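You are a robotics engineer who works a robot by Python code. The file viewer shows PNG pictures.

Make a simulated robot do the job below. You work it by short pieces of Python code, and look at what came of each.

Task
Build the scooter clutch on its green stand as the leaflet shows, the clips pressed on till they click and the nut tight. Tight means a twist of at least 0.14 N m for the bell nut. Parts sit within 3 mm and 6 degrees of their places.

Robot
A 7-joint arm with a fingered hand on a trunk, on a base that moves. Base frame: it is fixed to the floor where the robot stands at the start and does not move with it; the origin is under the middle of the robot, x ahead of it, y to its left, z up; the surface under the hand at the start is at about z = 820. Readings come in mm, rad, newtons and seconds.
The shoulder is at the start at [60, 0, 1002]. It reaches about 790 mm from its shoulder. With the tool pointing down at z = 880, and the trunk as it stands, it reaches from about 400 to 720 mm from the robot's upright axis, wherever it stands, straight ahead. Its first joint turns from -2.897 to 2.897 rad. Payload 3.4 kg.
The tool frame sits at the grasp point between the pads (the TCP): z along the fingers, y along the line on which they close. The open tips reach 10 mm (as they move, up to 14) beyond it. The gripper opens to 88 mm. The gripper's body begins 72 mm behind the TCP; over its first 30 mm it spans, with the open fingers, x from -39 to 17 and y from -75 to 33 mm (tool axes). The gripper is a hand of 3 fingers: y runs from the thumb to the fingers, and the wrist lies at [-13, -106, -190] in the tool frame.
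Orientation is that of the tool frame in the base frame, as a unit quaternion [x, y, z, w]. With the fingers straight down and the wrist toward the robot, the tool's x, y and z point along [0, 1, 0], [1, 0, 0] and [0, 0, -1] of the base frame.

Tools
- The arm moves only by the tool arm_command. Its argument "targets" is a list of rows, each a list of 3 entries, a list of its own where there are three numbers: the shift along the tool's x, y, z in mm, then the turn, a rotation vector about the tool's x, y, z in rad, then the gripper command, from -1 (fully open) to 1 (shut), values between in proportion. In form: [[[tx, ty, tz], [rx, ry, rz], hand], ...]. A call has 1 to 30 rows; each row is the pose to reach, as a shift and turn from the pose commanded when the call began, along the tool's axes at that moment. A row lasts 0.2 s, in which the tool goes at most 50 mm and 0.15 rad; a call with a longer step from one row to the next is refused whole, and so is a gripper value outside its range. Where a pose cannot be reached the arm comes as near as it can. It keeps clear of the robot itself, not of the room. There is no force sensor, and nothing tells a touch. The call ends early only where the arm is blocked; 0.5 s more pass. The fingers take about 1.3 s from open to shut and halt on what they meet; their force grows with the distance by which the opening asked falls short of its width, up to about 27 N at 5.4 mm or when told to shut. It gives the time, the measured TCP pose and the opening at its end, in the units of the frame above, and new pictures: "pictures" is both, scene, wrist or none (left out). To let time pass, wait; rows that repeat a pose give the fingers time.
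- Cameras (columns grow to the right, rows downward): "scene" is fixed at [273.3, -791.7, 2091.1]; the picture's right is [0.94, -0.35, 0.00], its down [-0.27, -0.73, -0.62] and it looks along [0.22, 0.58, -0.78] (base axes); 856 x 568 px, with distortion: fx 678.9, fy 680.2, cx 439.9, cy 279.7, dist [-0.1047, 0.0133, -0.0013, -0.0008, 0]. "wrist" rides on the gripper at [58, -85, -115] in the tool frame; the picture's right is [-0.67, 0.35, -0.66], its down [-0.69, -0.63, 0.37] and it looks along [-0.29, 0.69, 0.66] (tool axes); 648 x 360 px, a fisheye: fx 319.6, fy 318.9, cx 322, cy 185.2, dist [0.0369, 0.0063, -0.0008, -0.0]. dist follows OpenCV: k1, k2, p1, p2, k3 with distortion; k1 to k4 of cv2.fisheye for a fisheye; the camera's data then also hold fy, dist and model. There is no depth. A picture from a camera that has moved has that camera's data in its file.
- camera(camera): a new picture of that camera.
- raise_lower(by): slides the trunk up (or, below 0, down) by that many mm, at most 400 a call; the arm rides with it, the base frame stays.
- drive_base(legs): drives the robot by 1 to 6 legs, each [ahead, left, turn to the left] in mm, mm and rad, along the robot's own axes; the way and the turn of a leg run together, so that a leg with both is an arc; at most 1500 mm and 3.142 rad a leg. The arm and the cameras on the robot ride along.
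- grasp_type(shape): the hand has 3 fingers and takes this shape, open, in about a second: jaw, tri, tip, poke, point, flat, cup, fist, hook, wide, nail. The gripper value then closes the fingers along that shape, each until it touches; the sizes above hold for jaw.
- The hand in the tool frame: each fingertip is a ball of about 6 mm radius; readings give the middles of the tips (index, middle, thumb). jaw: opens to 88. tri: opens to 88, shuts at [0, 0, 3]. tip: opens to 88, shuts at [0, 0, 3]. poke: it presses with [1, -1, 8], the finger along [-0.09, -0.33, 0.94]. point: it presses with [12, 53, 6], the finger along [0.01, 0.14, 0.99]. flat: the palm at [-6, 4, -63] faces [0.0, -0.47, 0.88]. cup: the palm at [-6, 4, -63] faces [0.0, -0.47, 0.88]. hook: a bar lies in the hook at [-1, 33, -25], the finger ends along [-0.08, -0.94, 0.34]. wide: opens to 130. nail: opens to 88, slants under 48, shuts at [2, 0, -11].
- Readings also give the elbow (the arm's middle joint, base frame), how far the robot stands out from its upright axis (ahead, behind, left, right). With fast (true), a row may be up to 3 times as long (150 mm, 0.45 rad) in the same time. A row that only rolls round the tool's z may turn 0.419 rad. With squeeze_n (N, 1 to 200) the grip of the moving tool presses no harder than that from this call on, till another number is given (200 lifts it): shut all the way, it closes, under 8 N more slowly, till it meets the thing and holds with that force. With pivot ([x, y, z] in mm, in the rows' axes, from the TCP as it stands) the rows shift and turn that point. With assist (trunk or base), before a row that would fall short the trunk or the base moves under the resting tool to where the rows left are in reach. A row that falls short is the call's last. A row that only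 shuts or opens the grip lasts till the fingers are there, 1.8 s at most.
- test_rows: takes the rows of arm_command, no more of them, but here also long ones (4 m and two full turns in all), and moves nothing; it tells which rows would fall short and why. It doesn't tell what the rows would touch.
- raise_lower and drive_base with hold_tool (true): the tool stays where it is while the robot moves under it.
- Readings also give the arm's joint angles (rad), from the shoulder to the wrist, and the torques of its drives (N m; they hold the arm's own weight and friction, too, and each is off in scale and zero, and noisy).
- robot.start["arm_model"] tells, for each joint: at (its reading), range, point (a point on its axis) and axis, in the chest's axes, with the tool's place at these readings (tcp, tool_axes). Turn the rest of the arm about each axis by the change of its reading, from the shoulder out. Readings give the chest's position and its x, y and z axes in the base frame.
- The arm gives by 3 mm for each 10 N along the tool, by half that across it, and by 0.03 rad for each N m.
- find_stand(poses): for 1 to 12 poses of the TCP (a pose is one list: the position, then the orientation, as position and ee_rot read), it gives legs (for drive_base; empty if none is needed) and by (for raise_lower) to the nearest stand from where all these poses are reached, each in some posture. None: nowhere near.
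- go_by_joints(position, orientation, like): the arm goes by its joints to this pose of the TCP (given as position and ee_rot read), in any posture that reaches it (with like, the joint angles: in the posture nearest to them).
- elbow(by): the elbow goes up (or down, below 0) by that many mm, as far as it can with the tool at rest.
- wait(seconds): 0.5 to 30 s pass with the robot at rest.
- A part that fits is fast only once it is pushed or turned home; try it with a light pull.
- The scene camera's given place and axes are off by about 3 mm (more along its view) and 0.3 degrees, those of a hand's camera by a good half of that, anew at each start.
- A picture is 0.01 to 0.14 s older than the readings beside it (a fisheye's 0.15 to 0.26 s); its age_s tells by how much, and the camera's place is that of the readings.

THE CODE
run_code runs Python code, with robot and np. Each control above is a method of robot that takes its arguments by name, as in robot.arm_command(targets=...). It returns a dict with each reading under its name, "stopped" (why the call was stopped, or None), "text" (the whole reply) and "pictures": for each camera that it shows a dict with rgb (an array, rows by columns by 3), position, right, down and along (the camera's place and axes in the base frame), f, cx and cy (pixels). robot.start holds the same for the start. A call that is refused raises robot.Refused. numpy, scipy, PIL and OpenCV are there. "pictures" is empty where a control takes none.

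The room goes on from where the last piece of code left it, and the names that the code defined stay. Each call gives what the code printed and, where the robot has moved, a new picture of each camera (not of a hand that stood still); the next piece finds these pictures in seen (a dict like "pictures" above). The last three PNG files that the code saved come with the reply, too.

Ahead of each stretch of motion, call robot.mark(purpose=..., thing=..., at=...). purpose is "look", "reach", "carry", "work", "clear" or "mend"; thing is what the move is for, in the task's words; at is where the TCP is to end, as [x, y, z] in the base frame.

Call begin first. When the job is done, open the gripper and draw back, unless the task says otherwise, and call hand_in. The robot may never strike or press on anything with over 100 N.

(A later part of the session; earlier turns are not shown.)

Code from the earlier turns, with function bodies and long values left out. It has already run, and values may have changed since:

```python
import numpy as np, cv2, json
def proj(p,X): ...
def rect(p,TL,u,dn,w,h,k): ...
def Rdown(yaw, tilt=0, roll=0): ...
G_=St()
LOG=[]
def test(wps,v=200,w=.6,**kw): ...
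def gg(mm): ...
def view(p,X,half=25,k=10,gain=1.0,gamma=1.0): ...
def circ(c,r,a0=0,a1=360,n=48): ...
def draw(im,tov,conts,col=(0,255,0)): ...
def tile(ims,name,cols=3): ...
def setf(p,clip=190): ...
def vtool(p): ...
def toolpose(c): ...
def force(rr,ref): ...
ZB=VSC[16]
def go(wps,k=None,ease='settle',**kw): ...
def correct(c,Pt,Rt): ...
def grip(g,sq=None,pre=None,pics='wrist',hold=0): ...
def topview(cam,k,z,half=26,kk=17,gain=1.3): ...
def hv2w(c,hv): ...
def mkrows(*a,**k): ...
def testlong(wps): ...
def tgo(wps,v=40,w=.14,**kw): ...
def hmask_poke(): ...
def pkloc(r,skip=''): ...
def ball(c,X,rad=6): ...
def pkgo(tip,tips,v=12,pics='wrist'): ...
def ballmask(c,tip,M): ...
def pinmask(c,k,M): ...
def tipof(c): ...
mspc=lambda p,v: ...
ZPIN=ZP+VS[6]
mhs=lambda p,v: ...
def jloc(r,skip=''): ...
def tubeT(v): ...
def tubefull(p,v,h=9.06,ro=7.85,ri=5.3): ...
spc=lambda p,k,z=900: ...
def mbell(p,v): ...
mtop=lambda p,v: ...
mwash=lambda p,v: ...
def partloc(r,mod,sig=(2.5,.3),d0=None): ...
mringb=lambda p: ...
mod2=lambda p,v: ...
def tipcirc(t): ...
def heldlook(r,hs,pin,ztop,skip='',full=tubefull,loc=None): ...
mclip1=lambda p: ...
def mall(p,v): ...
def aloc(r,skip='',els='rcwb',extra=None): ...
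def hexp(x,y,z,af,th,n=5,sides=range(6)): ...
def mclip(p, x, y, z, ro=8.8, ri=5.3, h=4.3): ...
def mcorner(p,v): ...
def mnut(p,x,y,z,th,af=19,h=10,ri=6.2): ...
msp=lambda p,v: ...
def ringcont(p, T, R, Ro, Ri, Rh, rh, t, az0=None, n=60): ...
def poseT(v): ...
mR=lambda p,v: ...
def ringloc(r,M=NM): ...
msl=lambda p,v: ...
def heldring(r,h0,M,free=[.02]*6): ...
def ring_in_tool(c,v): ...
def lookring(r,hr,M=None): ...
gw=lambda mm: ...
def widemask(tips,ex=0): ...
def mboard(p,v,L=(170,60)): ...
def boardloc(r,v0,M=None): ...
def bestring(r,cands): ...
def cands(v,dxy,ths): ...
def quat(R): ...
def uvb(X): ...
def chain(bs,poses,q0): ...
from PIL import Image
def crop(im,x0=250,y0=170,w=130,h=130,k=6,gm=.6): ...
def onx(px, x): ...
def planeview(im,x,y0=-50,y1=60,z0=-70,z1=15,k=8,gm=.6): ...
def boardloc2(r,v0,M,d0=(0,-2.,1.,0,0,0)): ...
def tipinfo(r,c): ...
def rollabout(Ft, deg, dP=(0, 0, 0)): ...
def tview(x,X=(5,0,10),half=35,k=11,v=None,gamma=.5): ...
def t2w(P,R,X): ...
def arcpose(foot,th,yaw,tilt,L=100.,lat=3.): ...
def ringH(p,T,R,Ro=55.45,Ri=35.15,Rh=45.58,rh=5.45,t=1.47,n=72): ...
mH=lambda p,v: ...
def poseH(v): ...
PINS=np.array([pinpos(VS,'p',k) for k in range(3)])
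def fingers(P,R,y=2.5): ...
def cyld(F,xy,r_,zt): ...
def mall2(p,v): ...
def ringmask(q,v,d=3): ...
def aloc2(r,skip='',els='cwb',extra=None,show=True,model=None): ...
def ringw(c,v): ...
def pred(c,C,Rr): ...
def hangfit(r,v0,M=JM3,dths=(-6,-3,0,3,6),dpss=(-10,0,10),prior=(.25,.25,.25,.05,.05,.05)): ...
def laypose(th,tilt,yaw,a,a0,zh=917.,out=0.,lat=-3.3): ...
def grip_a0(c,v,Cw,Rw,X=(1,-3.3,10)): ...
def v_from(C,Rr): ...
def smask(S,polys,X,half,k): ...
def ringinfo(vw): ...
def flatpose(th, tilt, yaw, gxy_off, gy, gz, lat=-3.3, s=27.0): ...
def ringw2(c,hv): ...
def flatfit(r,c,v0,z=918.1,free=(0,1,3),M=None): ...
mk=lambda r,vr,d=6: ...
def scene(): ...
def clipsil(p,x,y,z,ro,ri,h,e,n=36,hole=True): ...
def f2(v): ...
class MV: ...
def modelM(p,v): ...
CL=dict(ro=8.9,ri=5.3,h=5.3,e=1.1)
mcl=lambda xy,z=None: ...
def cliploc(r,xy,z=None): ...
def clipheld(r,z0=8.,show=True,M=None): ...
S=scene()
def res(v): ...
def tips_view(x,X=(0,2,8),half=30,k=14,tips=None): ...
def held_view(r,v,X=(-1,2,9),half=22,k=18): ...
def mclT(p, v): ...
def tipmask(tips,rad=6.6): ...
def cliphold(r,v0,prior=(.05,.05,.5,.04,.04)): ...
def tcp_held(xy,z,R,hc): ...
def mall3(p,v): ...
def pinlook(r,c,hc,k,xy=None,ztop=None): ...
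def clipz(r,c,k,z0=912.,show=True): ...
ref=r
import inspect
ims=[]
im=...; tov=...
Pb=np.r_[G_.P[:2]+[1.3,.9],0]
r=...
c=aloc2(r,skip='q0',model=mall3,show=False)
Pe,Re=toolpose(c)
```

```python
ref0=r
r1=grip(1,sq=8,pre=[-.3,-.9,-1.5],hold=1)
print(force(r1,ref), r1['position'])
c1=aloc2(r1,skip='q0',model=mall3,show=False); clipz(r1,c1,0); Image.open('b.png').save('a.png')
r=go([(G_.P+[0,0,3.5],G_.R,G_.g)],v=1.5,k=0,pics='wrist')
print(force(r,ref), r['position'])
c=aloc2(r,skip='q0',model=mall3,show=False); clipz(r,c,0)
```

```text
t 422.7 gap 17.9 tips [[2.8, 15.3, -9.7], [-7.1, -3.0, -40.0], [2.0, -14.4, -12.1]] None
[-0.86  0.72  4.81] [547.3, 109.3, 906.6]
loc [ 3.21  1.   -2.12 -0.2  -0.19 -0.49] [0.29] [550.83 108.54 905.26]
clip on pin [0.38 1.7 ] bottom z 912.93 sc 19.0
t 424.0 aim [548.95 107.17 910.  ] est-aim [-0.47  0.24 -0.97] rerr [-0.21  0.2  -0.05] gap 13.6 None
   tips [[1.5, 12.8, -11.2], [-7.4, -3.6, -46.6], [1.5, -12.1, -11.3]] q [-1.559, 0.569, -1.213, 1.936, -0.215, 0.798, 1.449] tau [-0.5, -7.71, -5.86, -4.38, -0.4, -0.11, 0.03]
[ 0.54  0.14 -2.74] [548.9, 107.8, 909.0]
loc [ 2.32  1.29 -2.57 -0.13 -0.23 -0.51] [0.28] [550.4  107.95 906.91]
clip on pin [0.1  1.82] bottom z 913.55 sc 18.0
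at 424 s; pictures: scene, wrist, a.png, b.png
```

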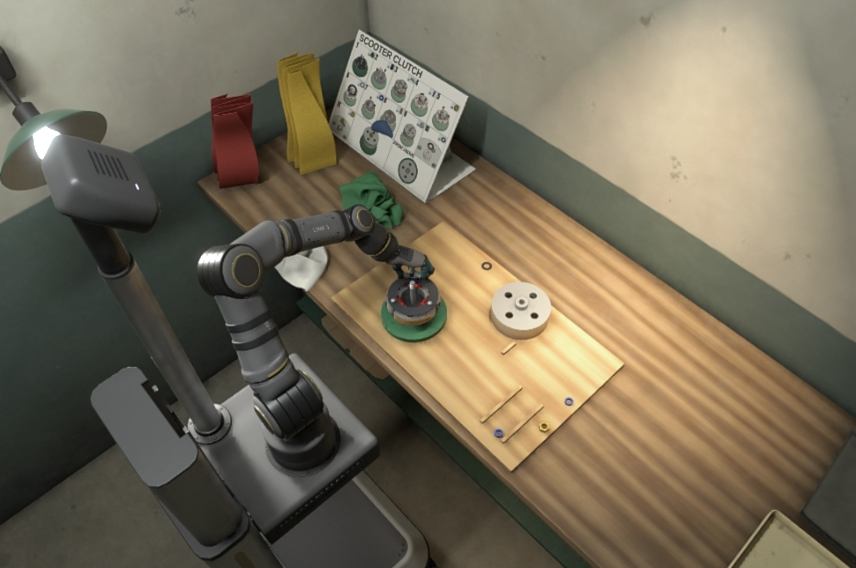

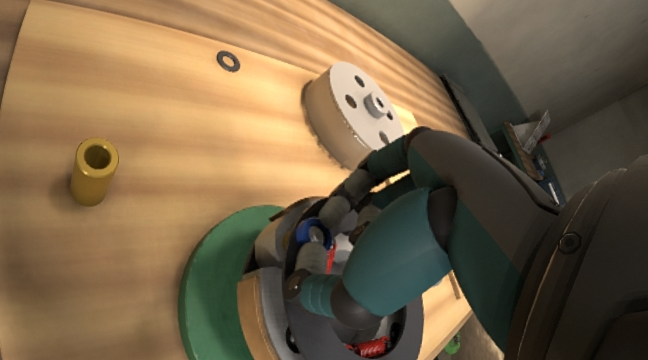

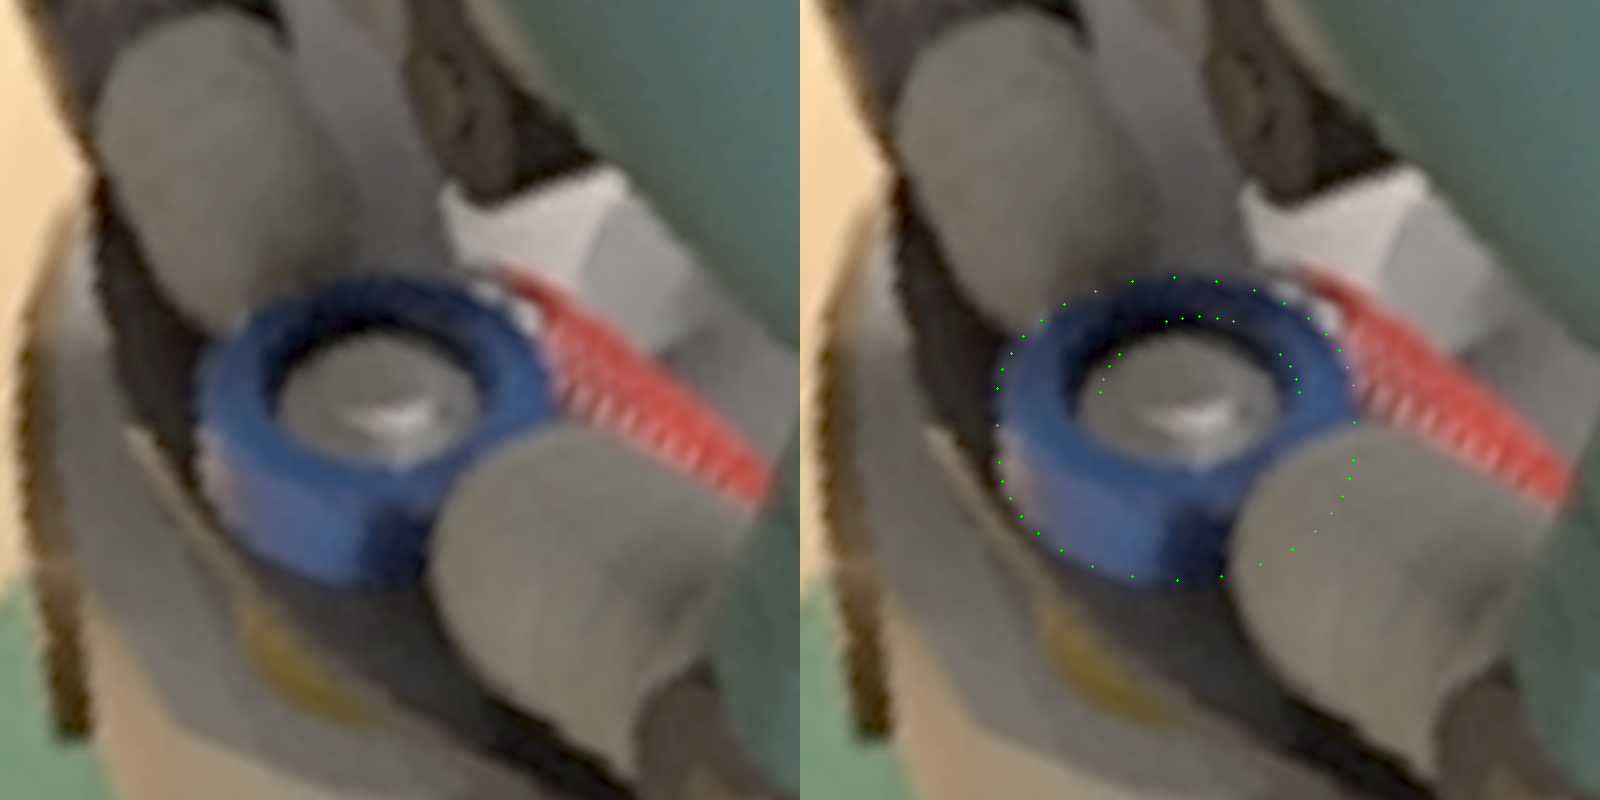

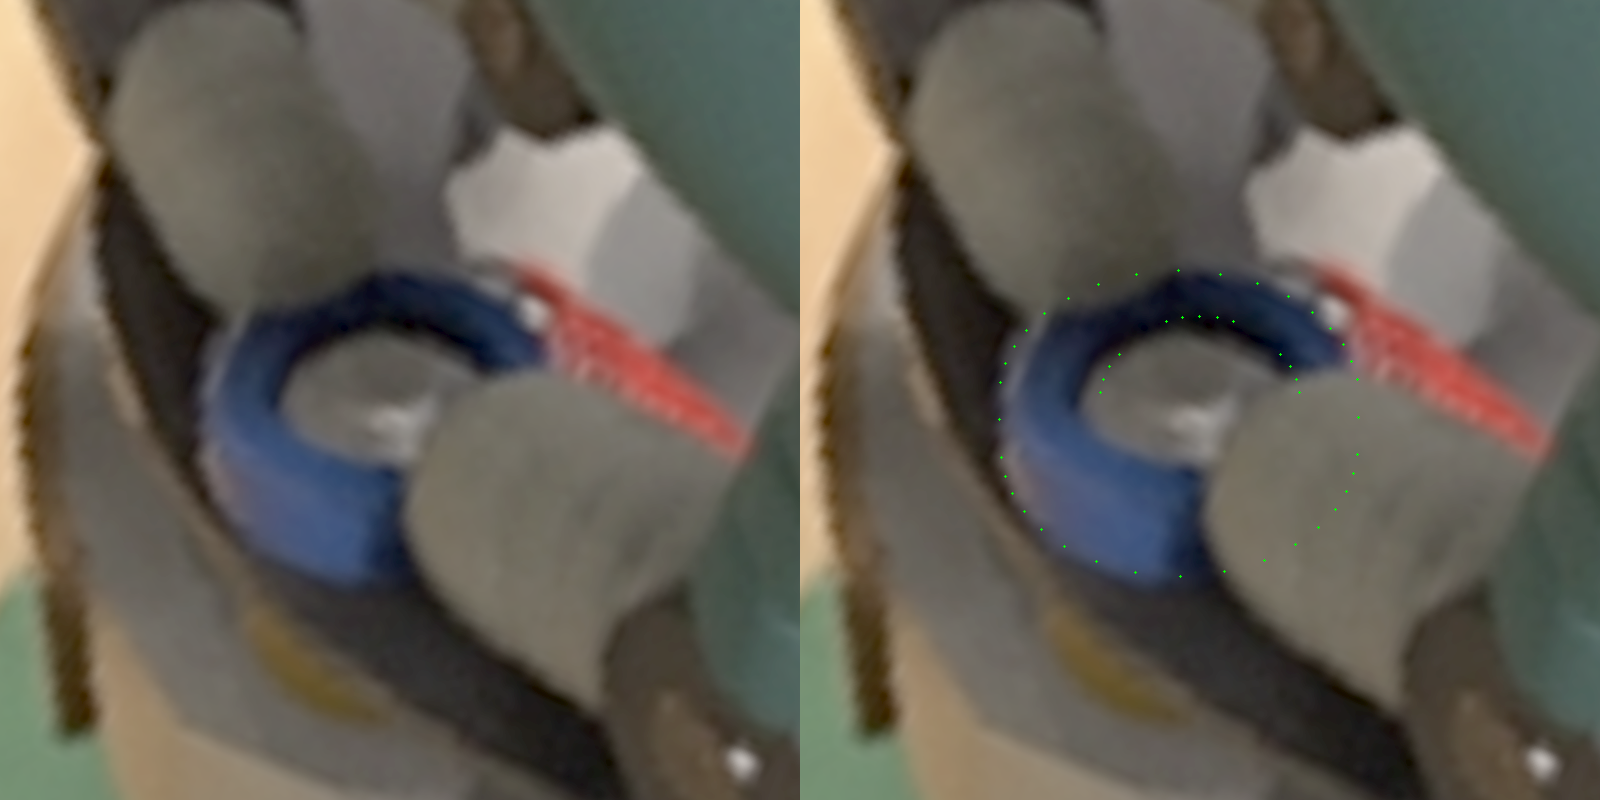

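```python
r=go([(G_.P+[0,0,2.5],G_.R,G_.g)],v=1.5,k=0,pics='wrist')
print(force(r,ref), r['position'])
c=aloc2(r,skip='q0',model=mall3,show=False); clipz(r,c,0)
```

```text
t 425.1 aim [548.95 107.17 912.5 ] est-aim [-0.52  0.52 -2.02] rerr [-0.21  0.19  0.01] gap 11.8 None
   tips [[2.6, 12.3, -10.6], [-6.8, -1.9, -49.2], [1.5, -12.1, -11.3]] q [-1.56, 0.564, -1.215, 1.932, -0.216, 0.801, 1.445] tau [0.24, -8.06, -6.66, -5.93, -0.63, -0.5, 0.12]
[-1.58 -0.63 -5.02] [548.8, 107.3, 911.3]
loc [ 2.48  1.19 -1.92 -0.14 -0.2  -0.51] [0.29] [550.46 108.12 908.99]
clip on pin [0.11 1.87] bottom z 913.63 sc 17.0
at 425 s; pictures: scene, wrist, b.png
```

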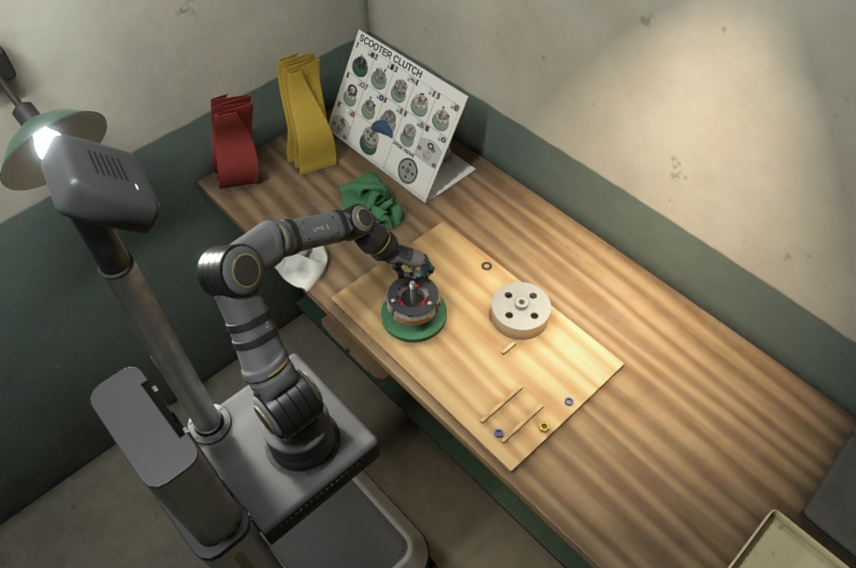

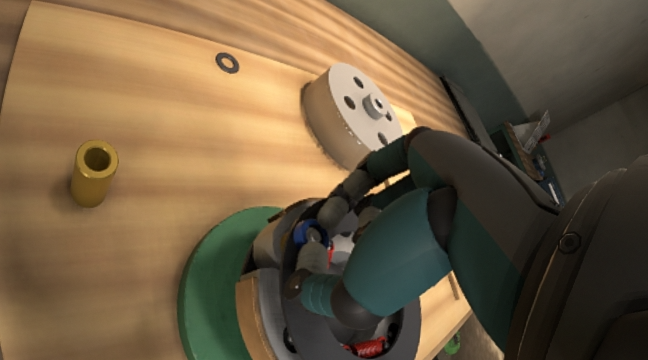

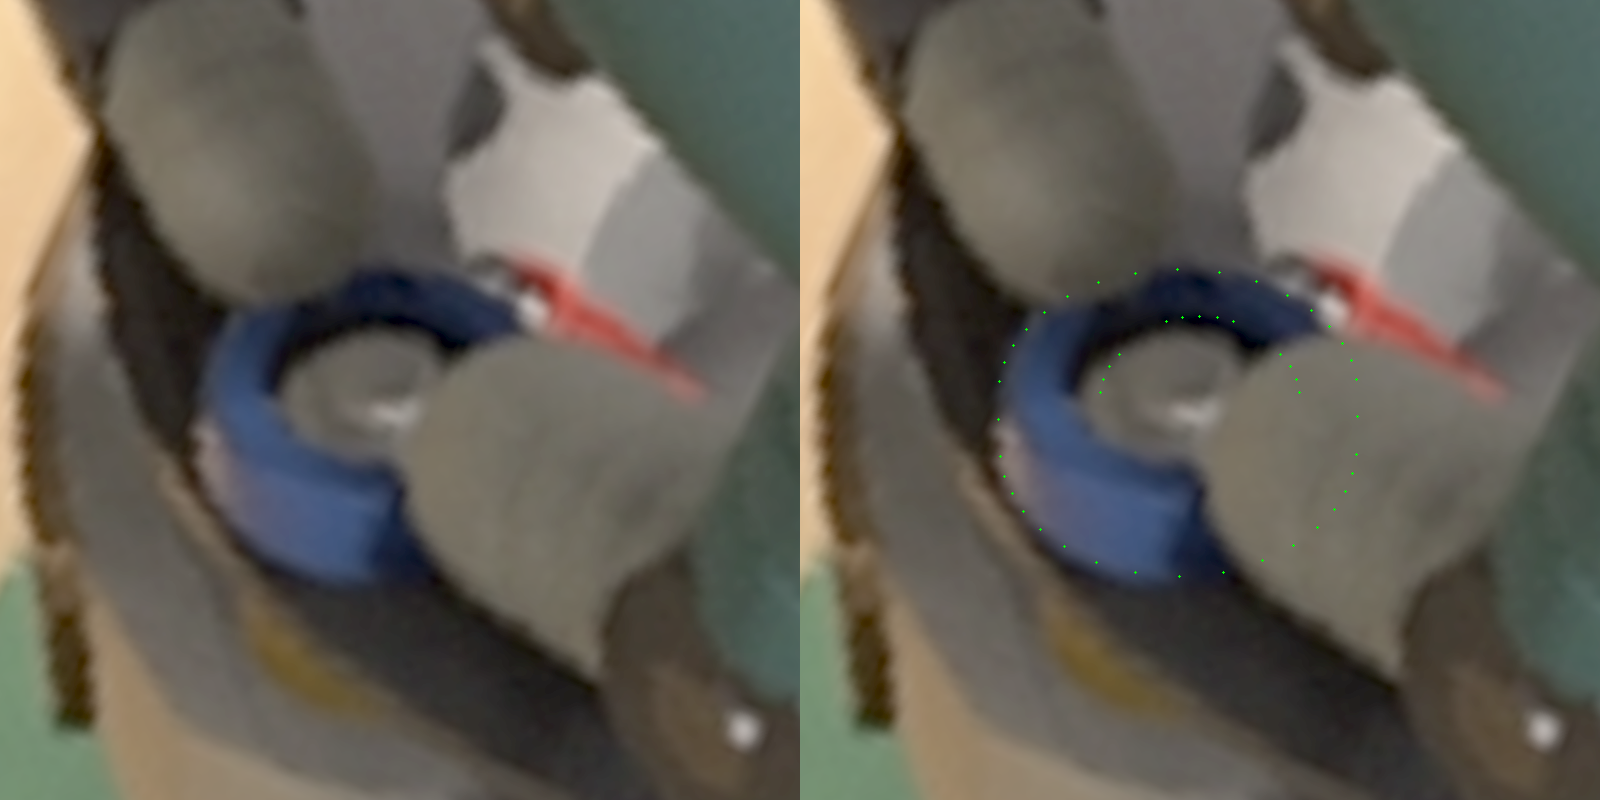

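```python
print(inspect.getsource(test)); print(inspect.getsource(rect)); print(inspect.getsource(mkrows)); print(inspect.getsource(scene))
S=r['S']
import types
def topview(p,x0,y0,half,z,k):
    n=int(2*half*k); g=(np.arange(n)+.5)/k-half; xs,ys=np.meshgrid(x0+g,y0-g)
    uv=proj(p,np.c_[xs.ravel(),ys.ravel(),np.full(n*n,z)]).reshape(n,n,2).astype(np.float32)
    im=cv2.remap(np.ascontiguousarray(p['rgb']),uv[...,0],uv[...,1],cv2.INTER_CUBIC)
    tov=lambda P:np.c_[(np.array(P,float).reshape(-1,3)[:,0]-x0+half)*k-.5,(y0-np.array(P,float).reshape(-1,3)[:,1]+half)*k-.5]
    return im,tov
im,tov=topview(S,680,-240,150,ZB+1,4)
for x in range(540,831,20):
    for y in range(-380,-95,20):
        u=tov([x,y,0])[0]; cv2.circle(im,(int(u[0]),int(u[1])),2 if (x%100 or y%100) else 4,(255,0,0),-1)
Image.fromarray(im).save('a.png')
```

```text
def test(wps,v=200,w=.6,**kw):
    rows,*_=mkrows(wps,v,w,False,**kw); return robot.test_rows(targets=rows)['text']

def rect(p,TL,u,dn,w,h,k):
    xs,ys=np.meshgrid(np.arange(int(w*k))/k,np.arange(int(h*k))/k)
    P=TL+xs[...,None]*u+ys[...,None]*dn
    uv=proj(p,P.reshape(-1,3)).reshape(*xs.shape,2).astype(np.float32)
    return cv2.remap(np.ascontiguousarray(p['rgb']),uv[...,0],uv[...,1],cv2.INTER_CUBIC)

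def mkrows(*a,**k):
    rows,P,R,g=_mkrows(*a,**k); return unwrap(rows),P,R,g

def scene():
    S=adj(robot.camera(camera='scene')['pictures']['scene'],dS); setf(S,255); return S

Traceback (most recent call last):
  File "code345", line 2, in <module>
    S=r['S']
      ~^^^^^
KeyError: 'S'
at 425 s; pictures: none, as the robot has not moved
```

```python
S=scene()
def topview(p,x0,y0,half,z,k):
    n=int(2*half*k); g=(np.arange(n)+.5)/k-half; xs,ys=np.meshgrid(x0+g,y0-g)
    uv=proj(p,np.c_[xs.ravel(),ys.ravel(),np.full(n*n,z)]).reshape(n,n,2).astype(np.float32)
    im=cv2.remap(np.ascontiguousarray(p['rgb']),uv[...,0],uv[...,1],cv2.INTER_CUBIC)
    tov=lambda P:np.c_[(np.array(P,float).reshape(-1,3)[:,0]-x0+half)*k-.5,(y0-np.array(P,float).reshape(-1,3)[:,1]+half)*k-.5]
    return im,tov
im,tov=topview(S,680,-240,150,ZB+1,4)
for x in range(540,831,20):
    for y in range(-380,-95,20):
        u=tov([x,y,0])[0]; cv2.circle(im,(int(u[0]),int(u[1])),2 if (x%100 or y%100) else 4,(255,0,0),-1)
Image.fromarray(im).save('a.png')
for yaw in(22,8,-8,-25,-45):
    print(yaw,test([(G_.P+[0,0,50],G_.R,gg(29)),([635,-110,950],Rdown(yaw/2-13,4),gg(29)),([759,-255,850],Rdown(yaw,4),gg(29)),([759,-255,825],Rdown(yaw,4),gg(29))])[:200])
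```

```text
22 every row is in reach
fingertips at the last pose, as now bent (base frame): [[768.0, -248.0, 835.0], [757.0, -263.0, 873.0], [746.0, -258.0, 835.0]]
8 every row is in reach
fingertips at the last pose, as now bent (base frame): [[770.0, -250.0, 835.0], [755.0, -263.0, 873.0], [746.0, -255.0, 835.0]]
-8 every row is in reach
fingertips at the last pose, as now bent (base frame): [[770.0, -253.0, 835.0], [753.0, -261.0, 873.0], [746.0, -251.0, 835.0]]
-25 every row is in reach
fingertips at the last pose, as now bent (base frame): [[770.0, -257.0, 835.0], [751.0, -259.0, 873.0], [748.0, -248.0, 835.0]]
-45 every row is in reach
fingertips at the last pose, as now bent (base frame): [[769.0, -261.0, 835.0], [750.0, -256.0, 873.0], [751.0, -244.0, 835.0]]
at 425 s; pictures: scene, wrist, a.png
```

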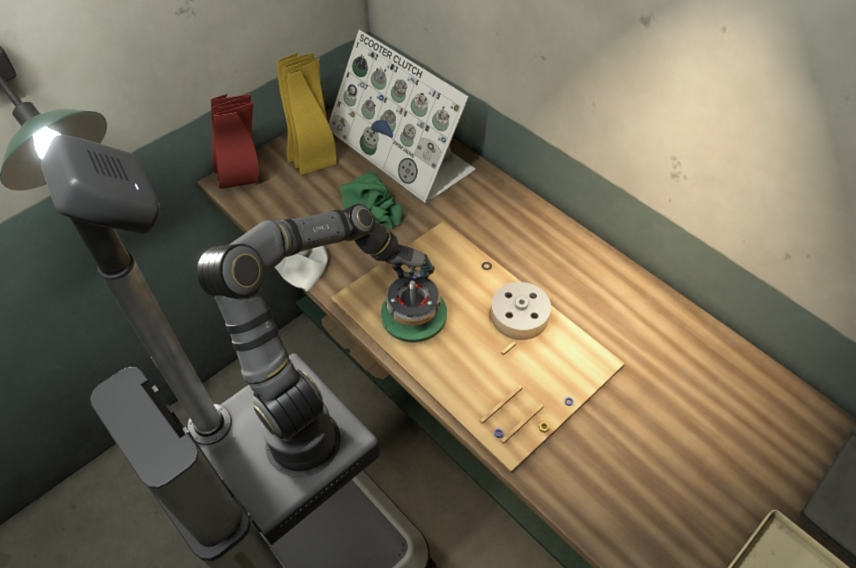

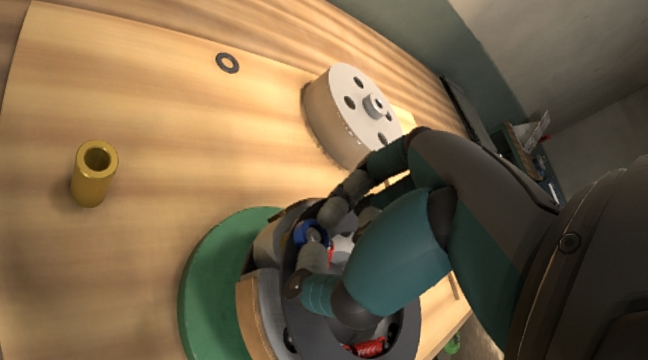

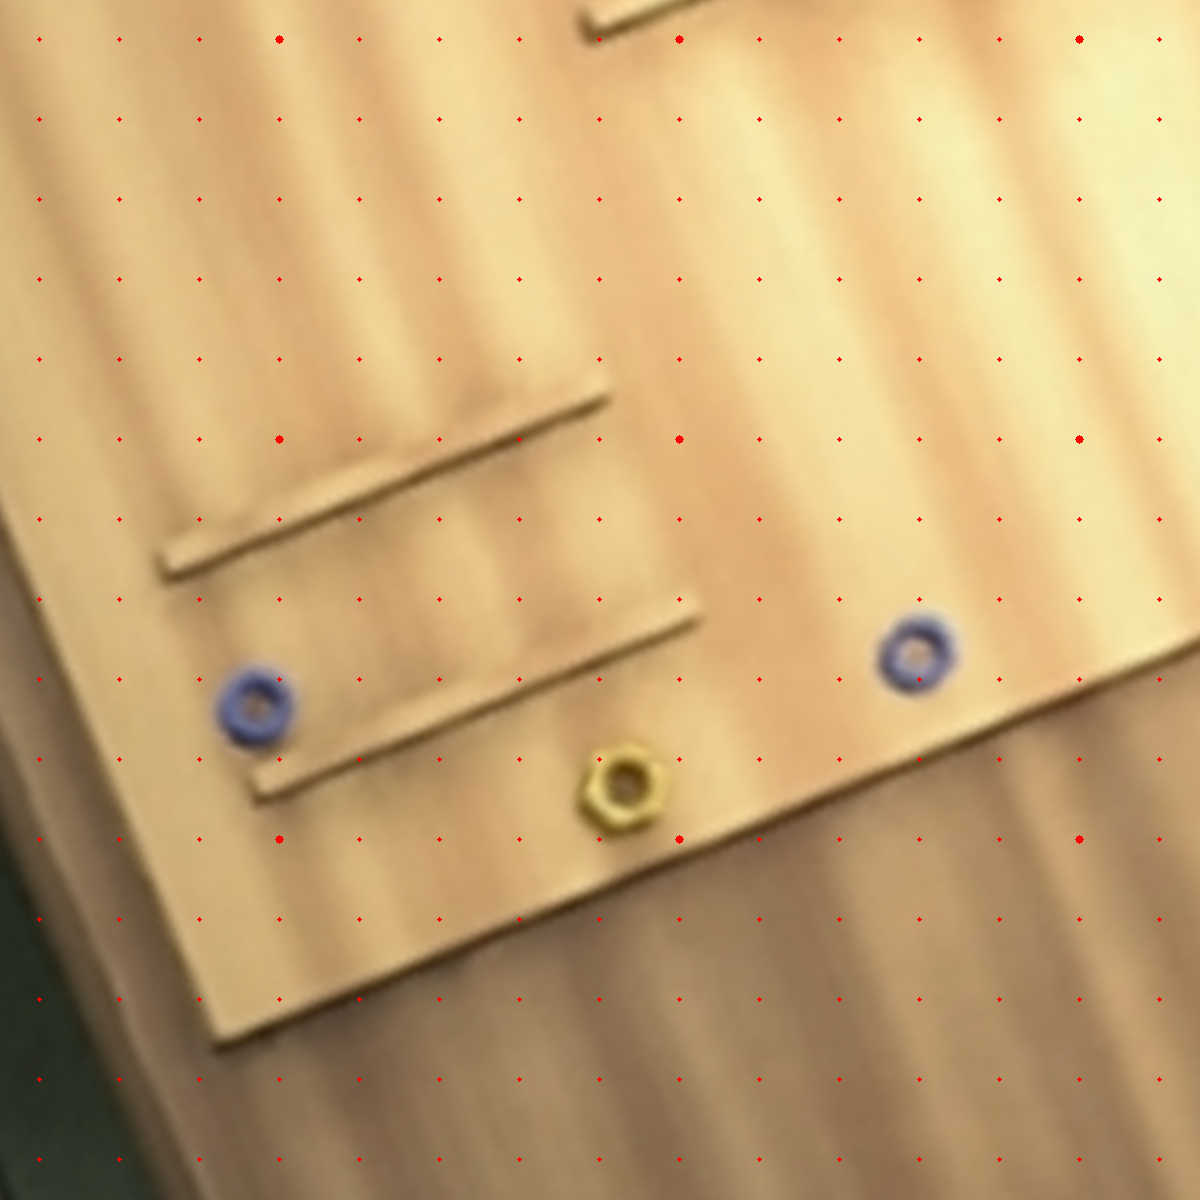

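```python
NO=np.array([2.3,-1.3,-8.0])
Rt=Rdown(8,4); Pt=np.r_[759,-254.5,832.6]-Rt@NO+[0,0,11]
print(test([([600,0,962],Rdown(0,4),gg(29)),(np.r_[PINS[2],905],Rdown(8,3.5),gg(29))])[:100])
robot.mark(purpose='clear',thing='first blue clip',at=(G_.P+[0,0,4]).round(1).tolist())
r=go([(G_.P+[0,0,.5],G_.R,gg(24),.4)],k=0,pics=None,squeeze_n=200,ease=False)
robot.mark(purpose='reach',thing='second blue clip',at=Pt.round(1).tolist())
r=tgo([(G_.P+[8,0,40],G_.R,gg(29),25),([600,40,960],Rdown(-20,4),gg(29)),([690,-130,935],Rdown(-4,4),gg(29)),(Pt+[-5,8,30],Rt,gg(29)),(Pt,Rt,gg(29),15)],v=42)
vc=cliploc(r,(759,-254.5)); refh=r
```

```text
every row is in reach
fingertips at the last pose, as now bent (base frame): [[567.0, 35.0, 915.0], 
t 426.6 aim [548.95 107.17 913.  ] est-aim [-0.05 -0.27  0.2 ] rerr [-0.05  0.16 -0.05] gap 23.2 None
   tips [[2.4, 18.3, -10.0], [-7.1, -3.2, -40.1], [1.1, -18.4, -10.7]] q [-1.562, 0.562, -1.218, 1.932, -0.218, 0.805, 1.445] tau [-0.37, -6.87, -5.06, -3.98, -0.27, -0.11, 0.0]
t 431.2 aim [ 761.16 -256.52  835.71] est-aim [-0.74  0.76 -2.25] rerr [ 0.29  0.04 -0.04] gap 27.7 None
   tips [[3.1, 20.3, -9.3], [-7.1, -3.2, -40.1], [1.1, -20.5, -10.9]] q [0.728, 0.653, 0.04, 1.614, 0.909, 0.342, -1.236] tau [-0.23, -14.01, 0.43, -4.29, 0.23, -0.18, -0.05]
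clip [ 757.16 -253.41  833.71] sc 24.8 in tool [ 2.78 -2.88 -0.44]
at 431 s; pictures: scene, wrist, b.png
```

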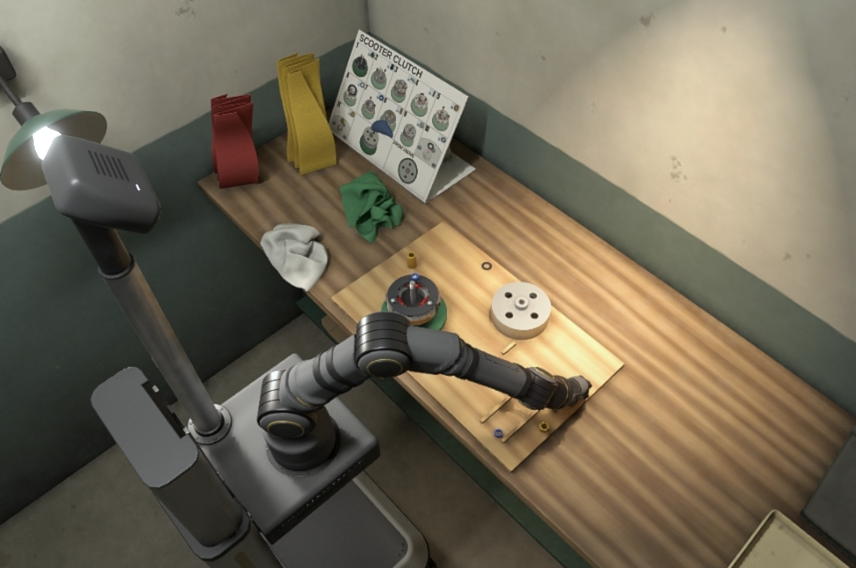

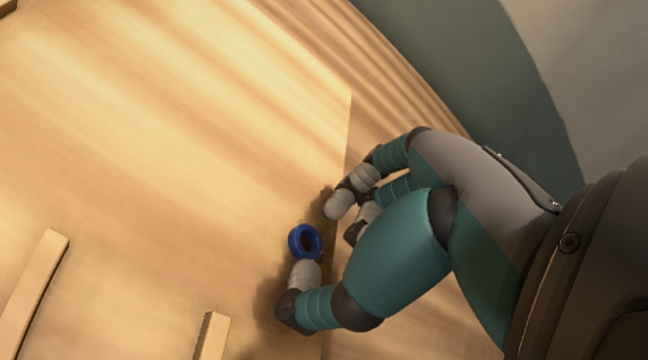

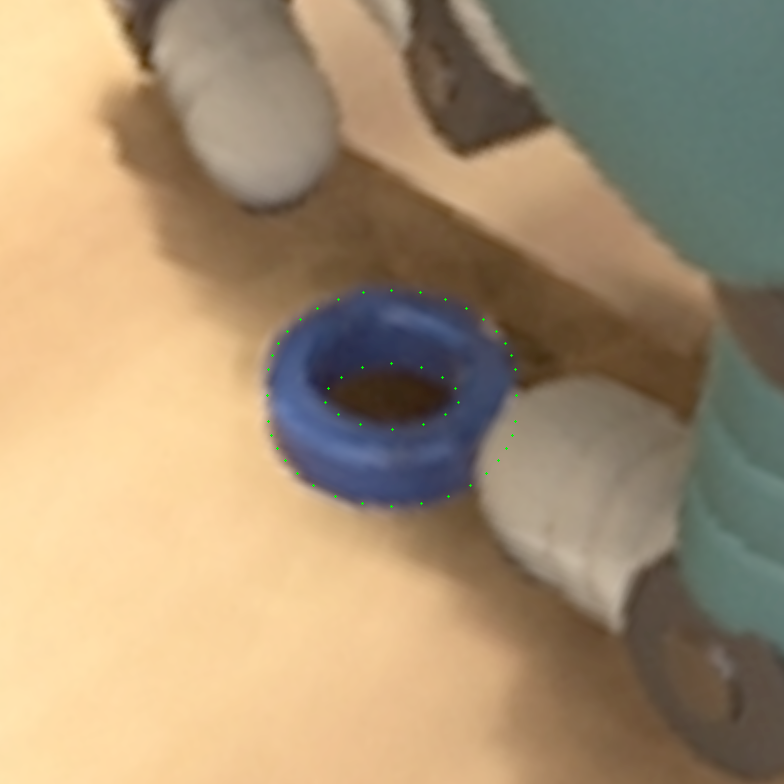

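```python
def ontoz(W,v,z):
    d=v-W['position']; return W['position']+d*(z-W['position'][2])/d[2]
v2=ontoz(r['W'],vc,833.0); Pt=v2-Rt@NO
P,R=correct(r['W'],Pt,Rt); print(v2,P-G_.P)
r=go([(np.r_[P[:2],G_.P[2]-3],R,gg(29),4),(P,R,gg(29),4)],k=0,pics='wrist')
print(force(r,refh))
vc=cliploc(r,v2[:2],z=833)
```

```text
[ 757.8  -253.69  833.  ] [-0.47  0.05 -8.35]
t 432.3 aim [ 760.17 -255.94  825.78] est-aim [-0.09 -1.13  2.07] rerr [-0.34 -0.03 -0.12] gap 29.7 None
   tips [[1.8, 21.3, -11.3], [-7.1, -3.2, -40.1], [1.1, -20.8, -12.6]] q [0.744, 0.661, 0.063, 1.625, 0.925, 0.311, -1.267] tau [-0.91, -10.66, -0.16, -3.17, -0.02, -0.03, 0.02]
[-1.24 -0.37  5.49]
clip [ 758.28 -255.78  834.09] sc 26.3 in tool [ 1.48 -1.16 -6.34]
at 432 s; pictures: scene, wrist, b.png
```

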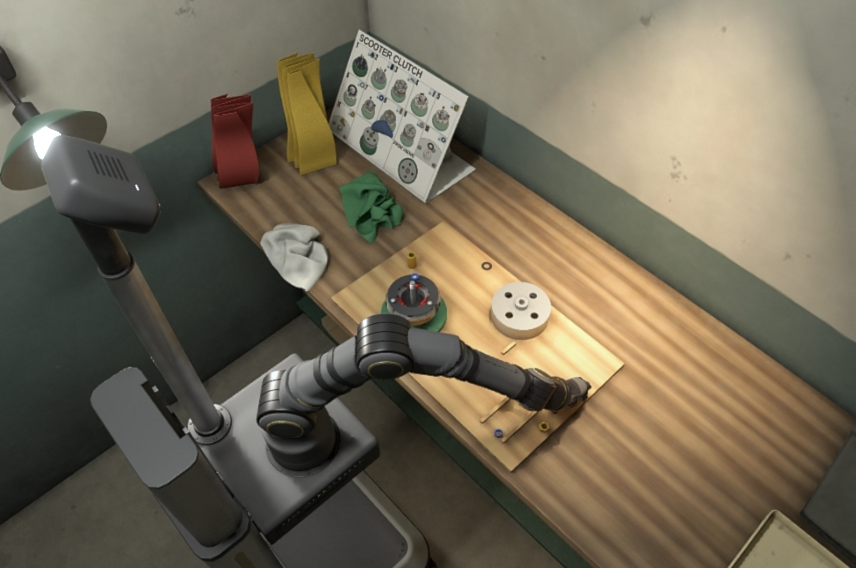

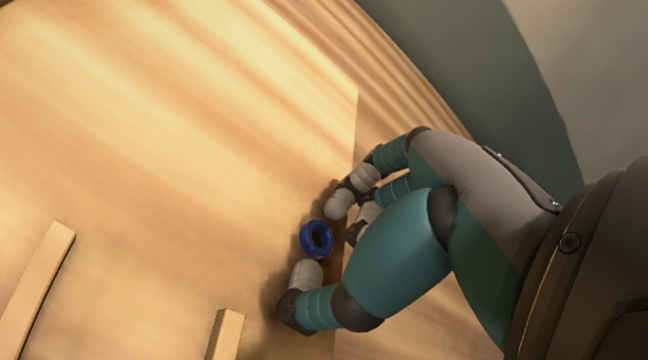

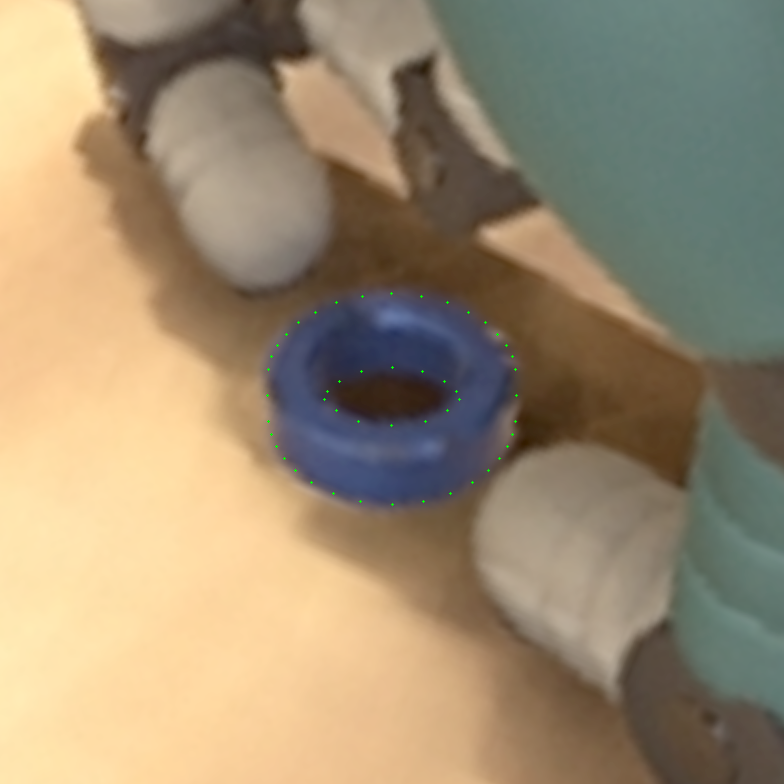

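```python
l=LOG[215]; Pe,Re=toolpose(l['W']); cliploc(l,(Pe+Re@np.array([2,-1,-6]))[:2],z=833)
r=grip(1,sq=5,hold=1)
robot.mark(purpose='carry',thing='second blue clip',at=[float(PINS[2][0]),float(PINS[2][1]),917.])
r=go([(G_.P+[0,0,15],G_.R,1,6)],k=.4,pics='wrist')
hc=cliphold(r,(-2.5,2.0,5.7,-1,3.5))
```

```text
clip [525.46 185.22 832.86] sc 27.0 in tool [ 1.93 -0.53 -6.32]
t 434.0 gap 13.1 tips [[3.4, 11.5, -11.1], [-6.2, -3.5, -45.2], [2.3, -15.3, -11.7]] None
t 435.3 aim [ 760.17 -255.94  840.78] est-aim [ 1.16 -0.17 -0.69] rerr [-0.33 -0.19 -0.12] gap 13.0 None
   tips [[3.4, 11.5, -11.1], [-6.2, -2.0, -49.0], [2.3, -15.3, -11.7]] q [0.717, 0.635, 0.03, 1.62, 0.895, 0.34, -1.22] tau [-0.35, -13.63, -0.07, -4.63, 0.15, -0.14, -0.01]
held [-2.95  1.63  5.72  1.44 -1.33] sc 21.0
at 435 s; pictures: scene, wrist, b.png
```

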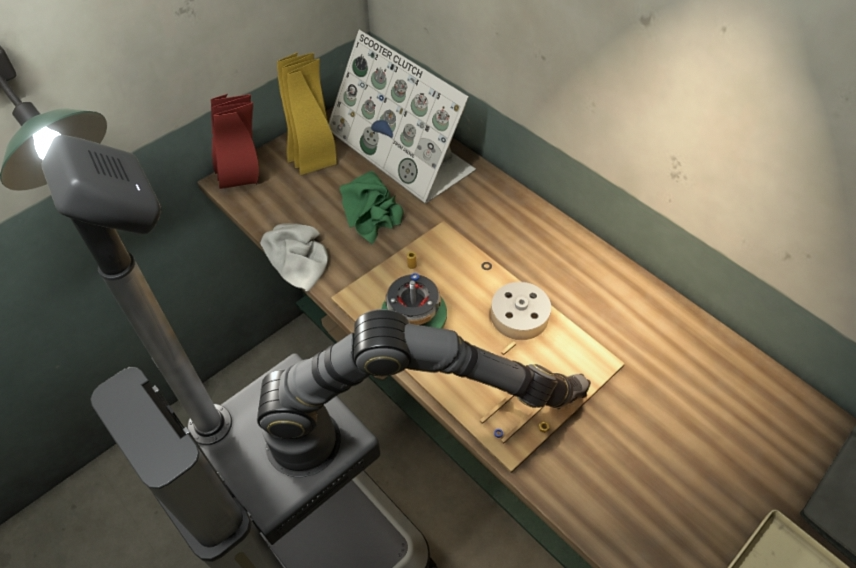

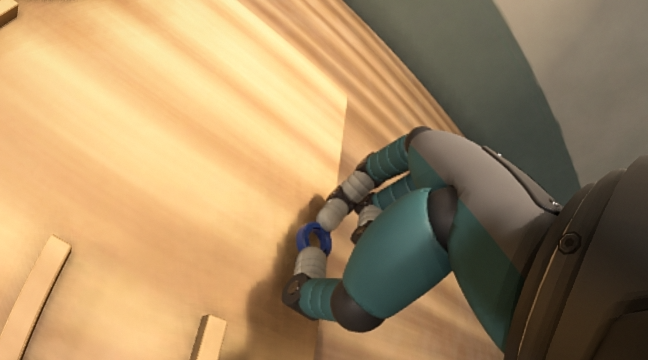

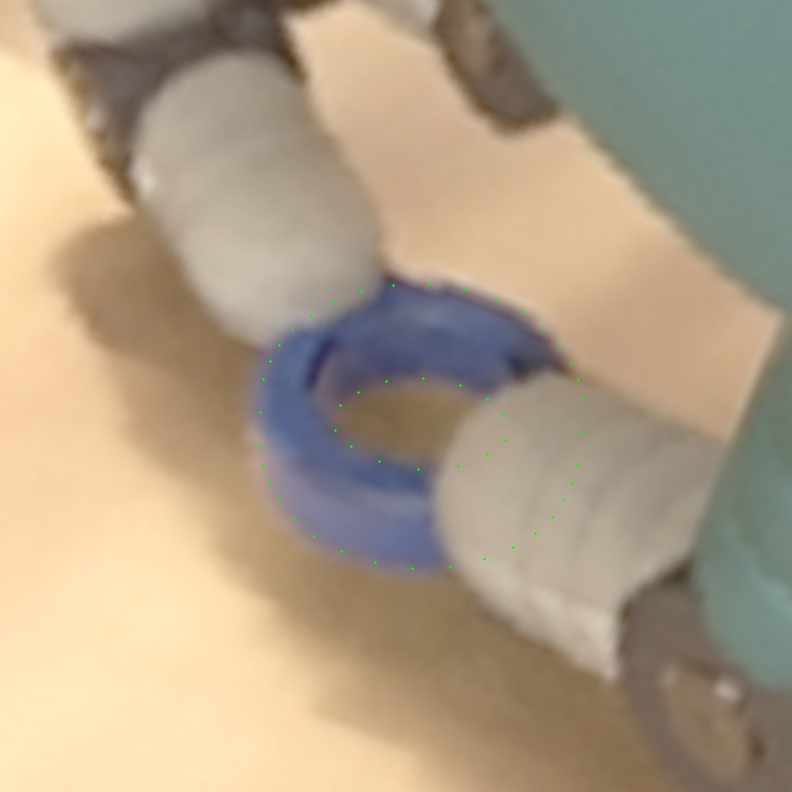

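```python
Rt=Rdown(8,3.5); Pt=tcp_held(PINS[2],ZPIN+4.5,Rt,hc)-[1.5,.5,-1.]
r=tgo([(G_.P+[-25,35,35],G_.R,1,25),([650,-110,925],Rt,1,35),(Pt+[18,-25,14],Rt,1,35),(Pt,Rt,1,14)],v=35)
hc=cliphold(r,hc); c=aloc2(r,skip='q2q0',model=mall3); pinlook(r,c,hc,2); refp=r
```

```text
t 438.7 aim [558.39  29.17 918.04] est-aim [-0.97 -1.01  0.8 ] rerr [ 0.02 -0.15 -0.21] gap 11.1 None
   tips [[1.9, 10.0, -9.9], [-6.2, -2.0, -49.0], [1.6, -14.2, -11.7]] q [0.059, -0.119, 0.255, 2.344, -0.808, 0.368, 1.141] tau [-0.58, -4.82, -0.44, -4.9, -0.05, -0.22, -0.02]
held [ 1.1   0.24  1.23 -0.57  4.83] sc 23.0
loc [ 0.04  1.04 -0.75 -0.06 -0.2  -0.28] [0.29] [557.61  28.59 918.48]
clip at [558.59  28.97 919.78] move [-2.2   1.86] above pin top 1.7
at 439 s; pictures: scene, wrist, a.png, b.png
```

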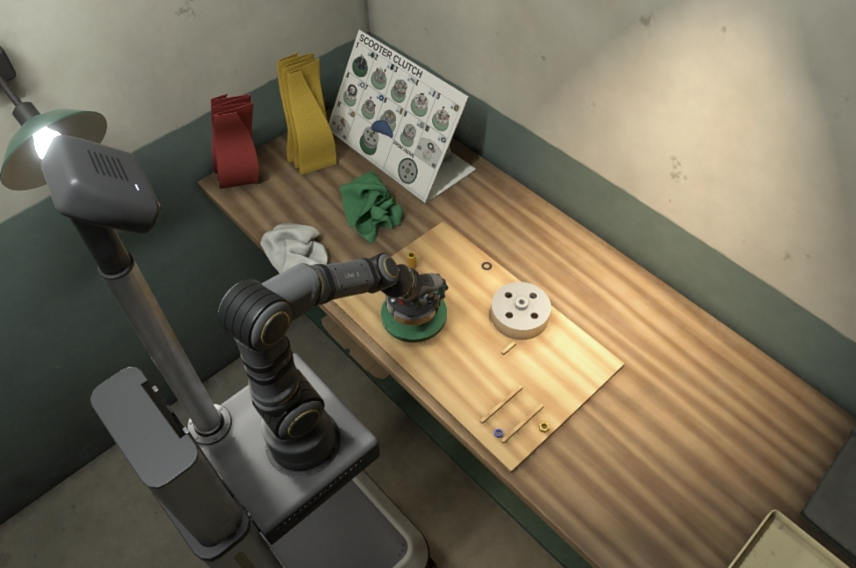

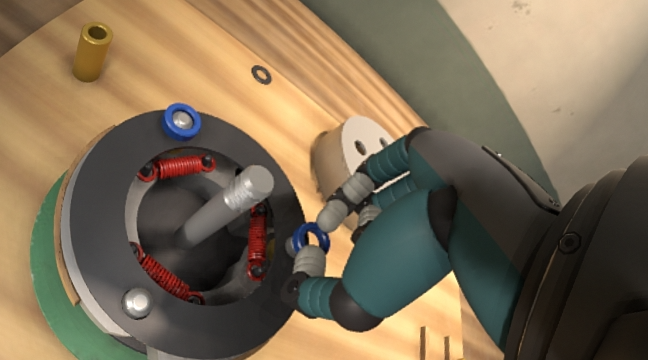

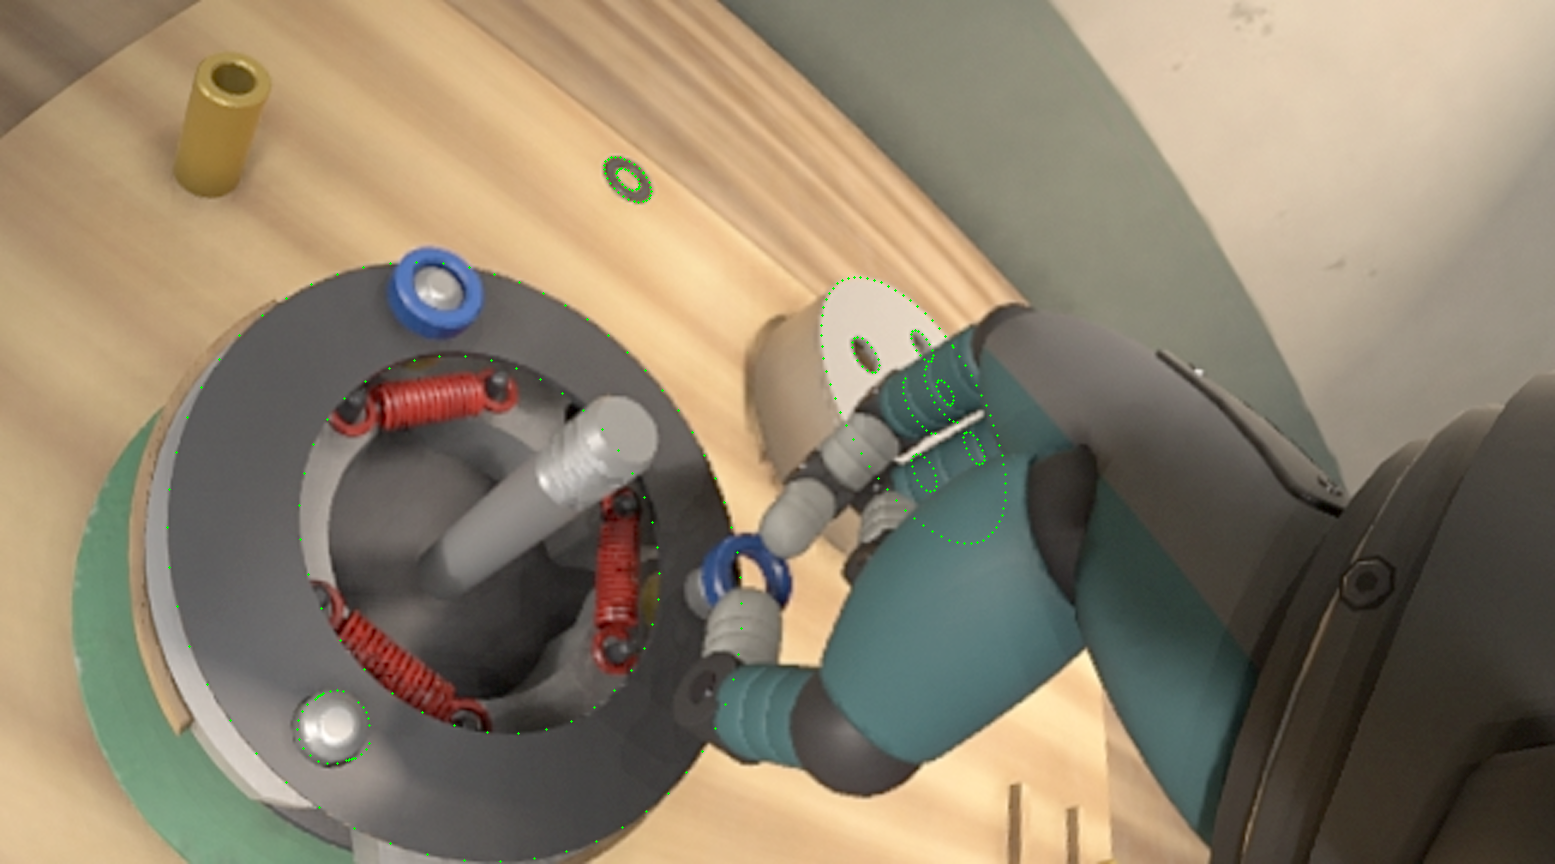

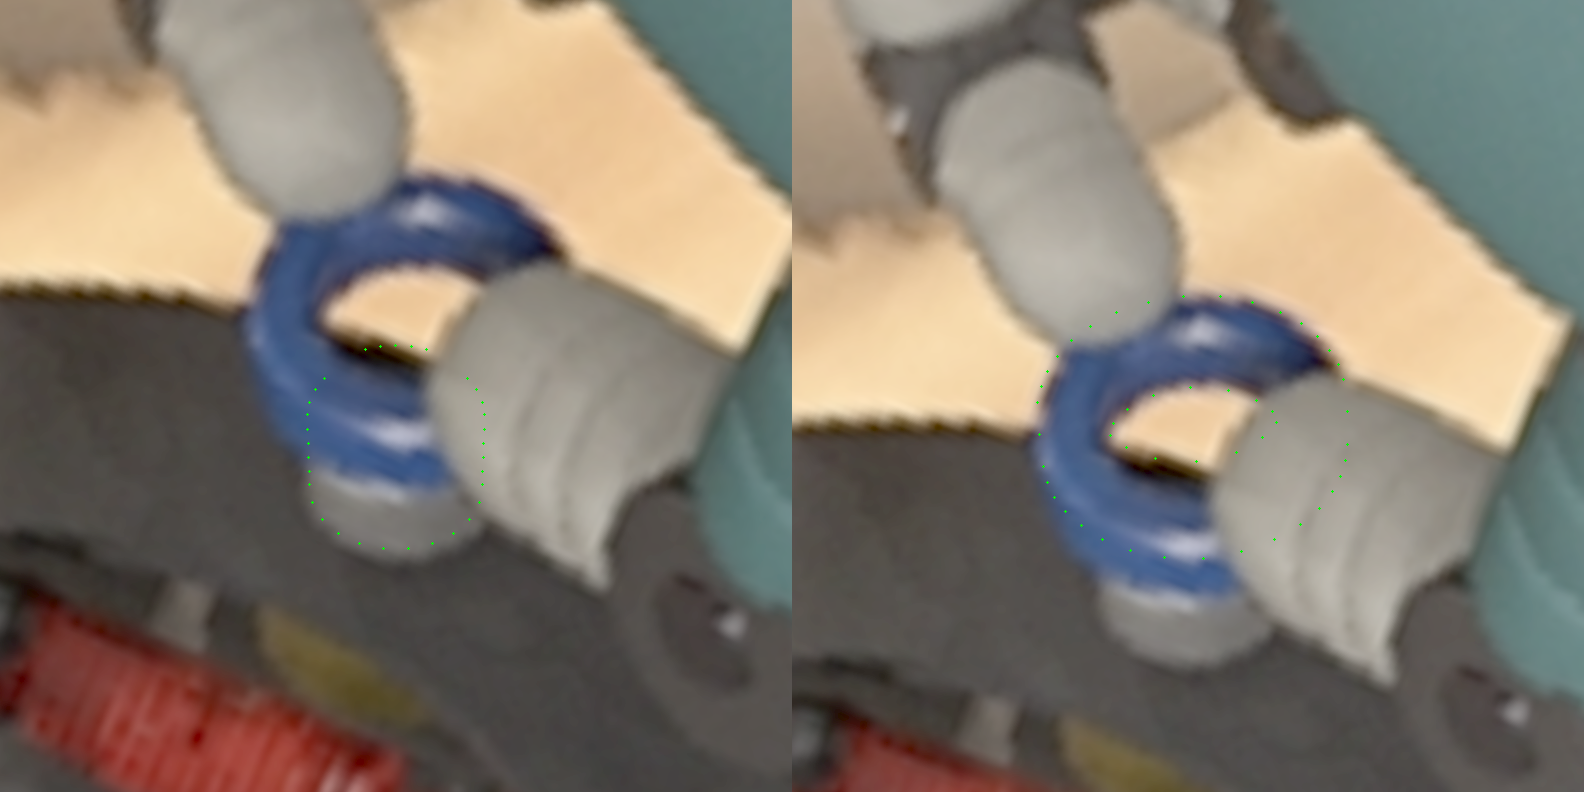

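```python
cam=robot.camera(camera='wrist')['pictures']['wrist']
r2=dict(r); W2=dict(r['W']); W2['rgb']=cam['rgb']; setf(W2,200); r2['W']=W2
ims=[]
for l in (LOG[218],LOG[-2],r,r2):
    q=vtool(l['W']); im,tov,_=view(q,[-2,2,8],half=18,k=20,gamma=.6)
    t=np.array(l['fingertips']); tw=np.c_[t[:,1],t[:,0],-t[:,2]]
    for p_,X_ in zip(tov(tw[[0,2]]),tw[[0,2]]):
        D=np.linalg.norm(np.array([-2,2,8])-q['position'])/np.linalg.norm(X_-q['position']); cv2.circle(im,(int(p_[0]),int(p_[1])),int(6*20*D),(255,0,0),1)
    draw(im,tov,mclT(q,[-2.5,2,5.7,0,0])); ims.append(im)
tile(ims,'a.png',2)
```

```text
at 439 s; pictures: a.png
```

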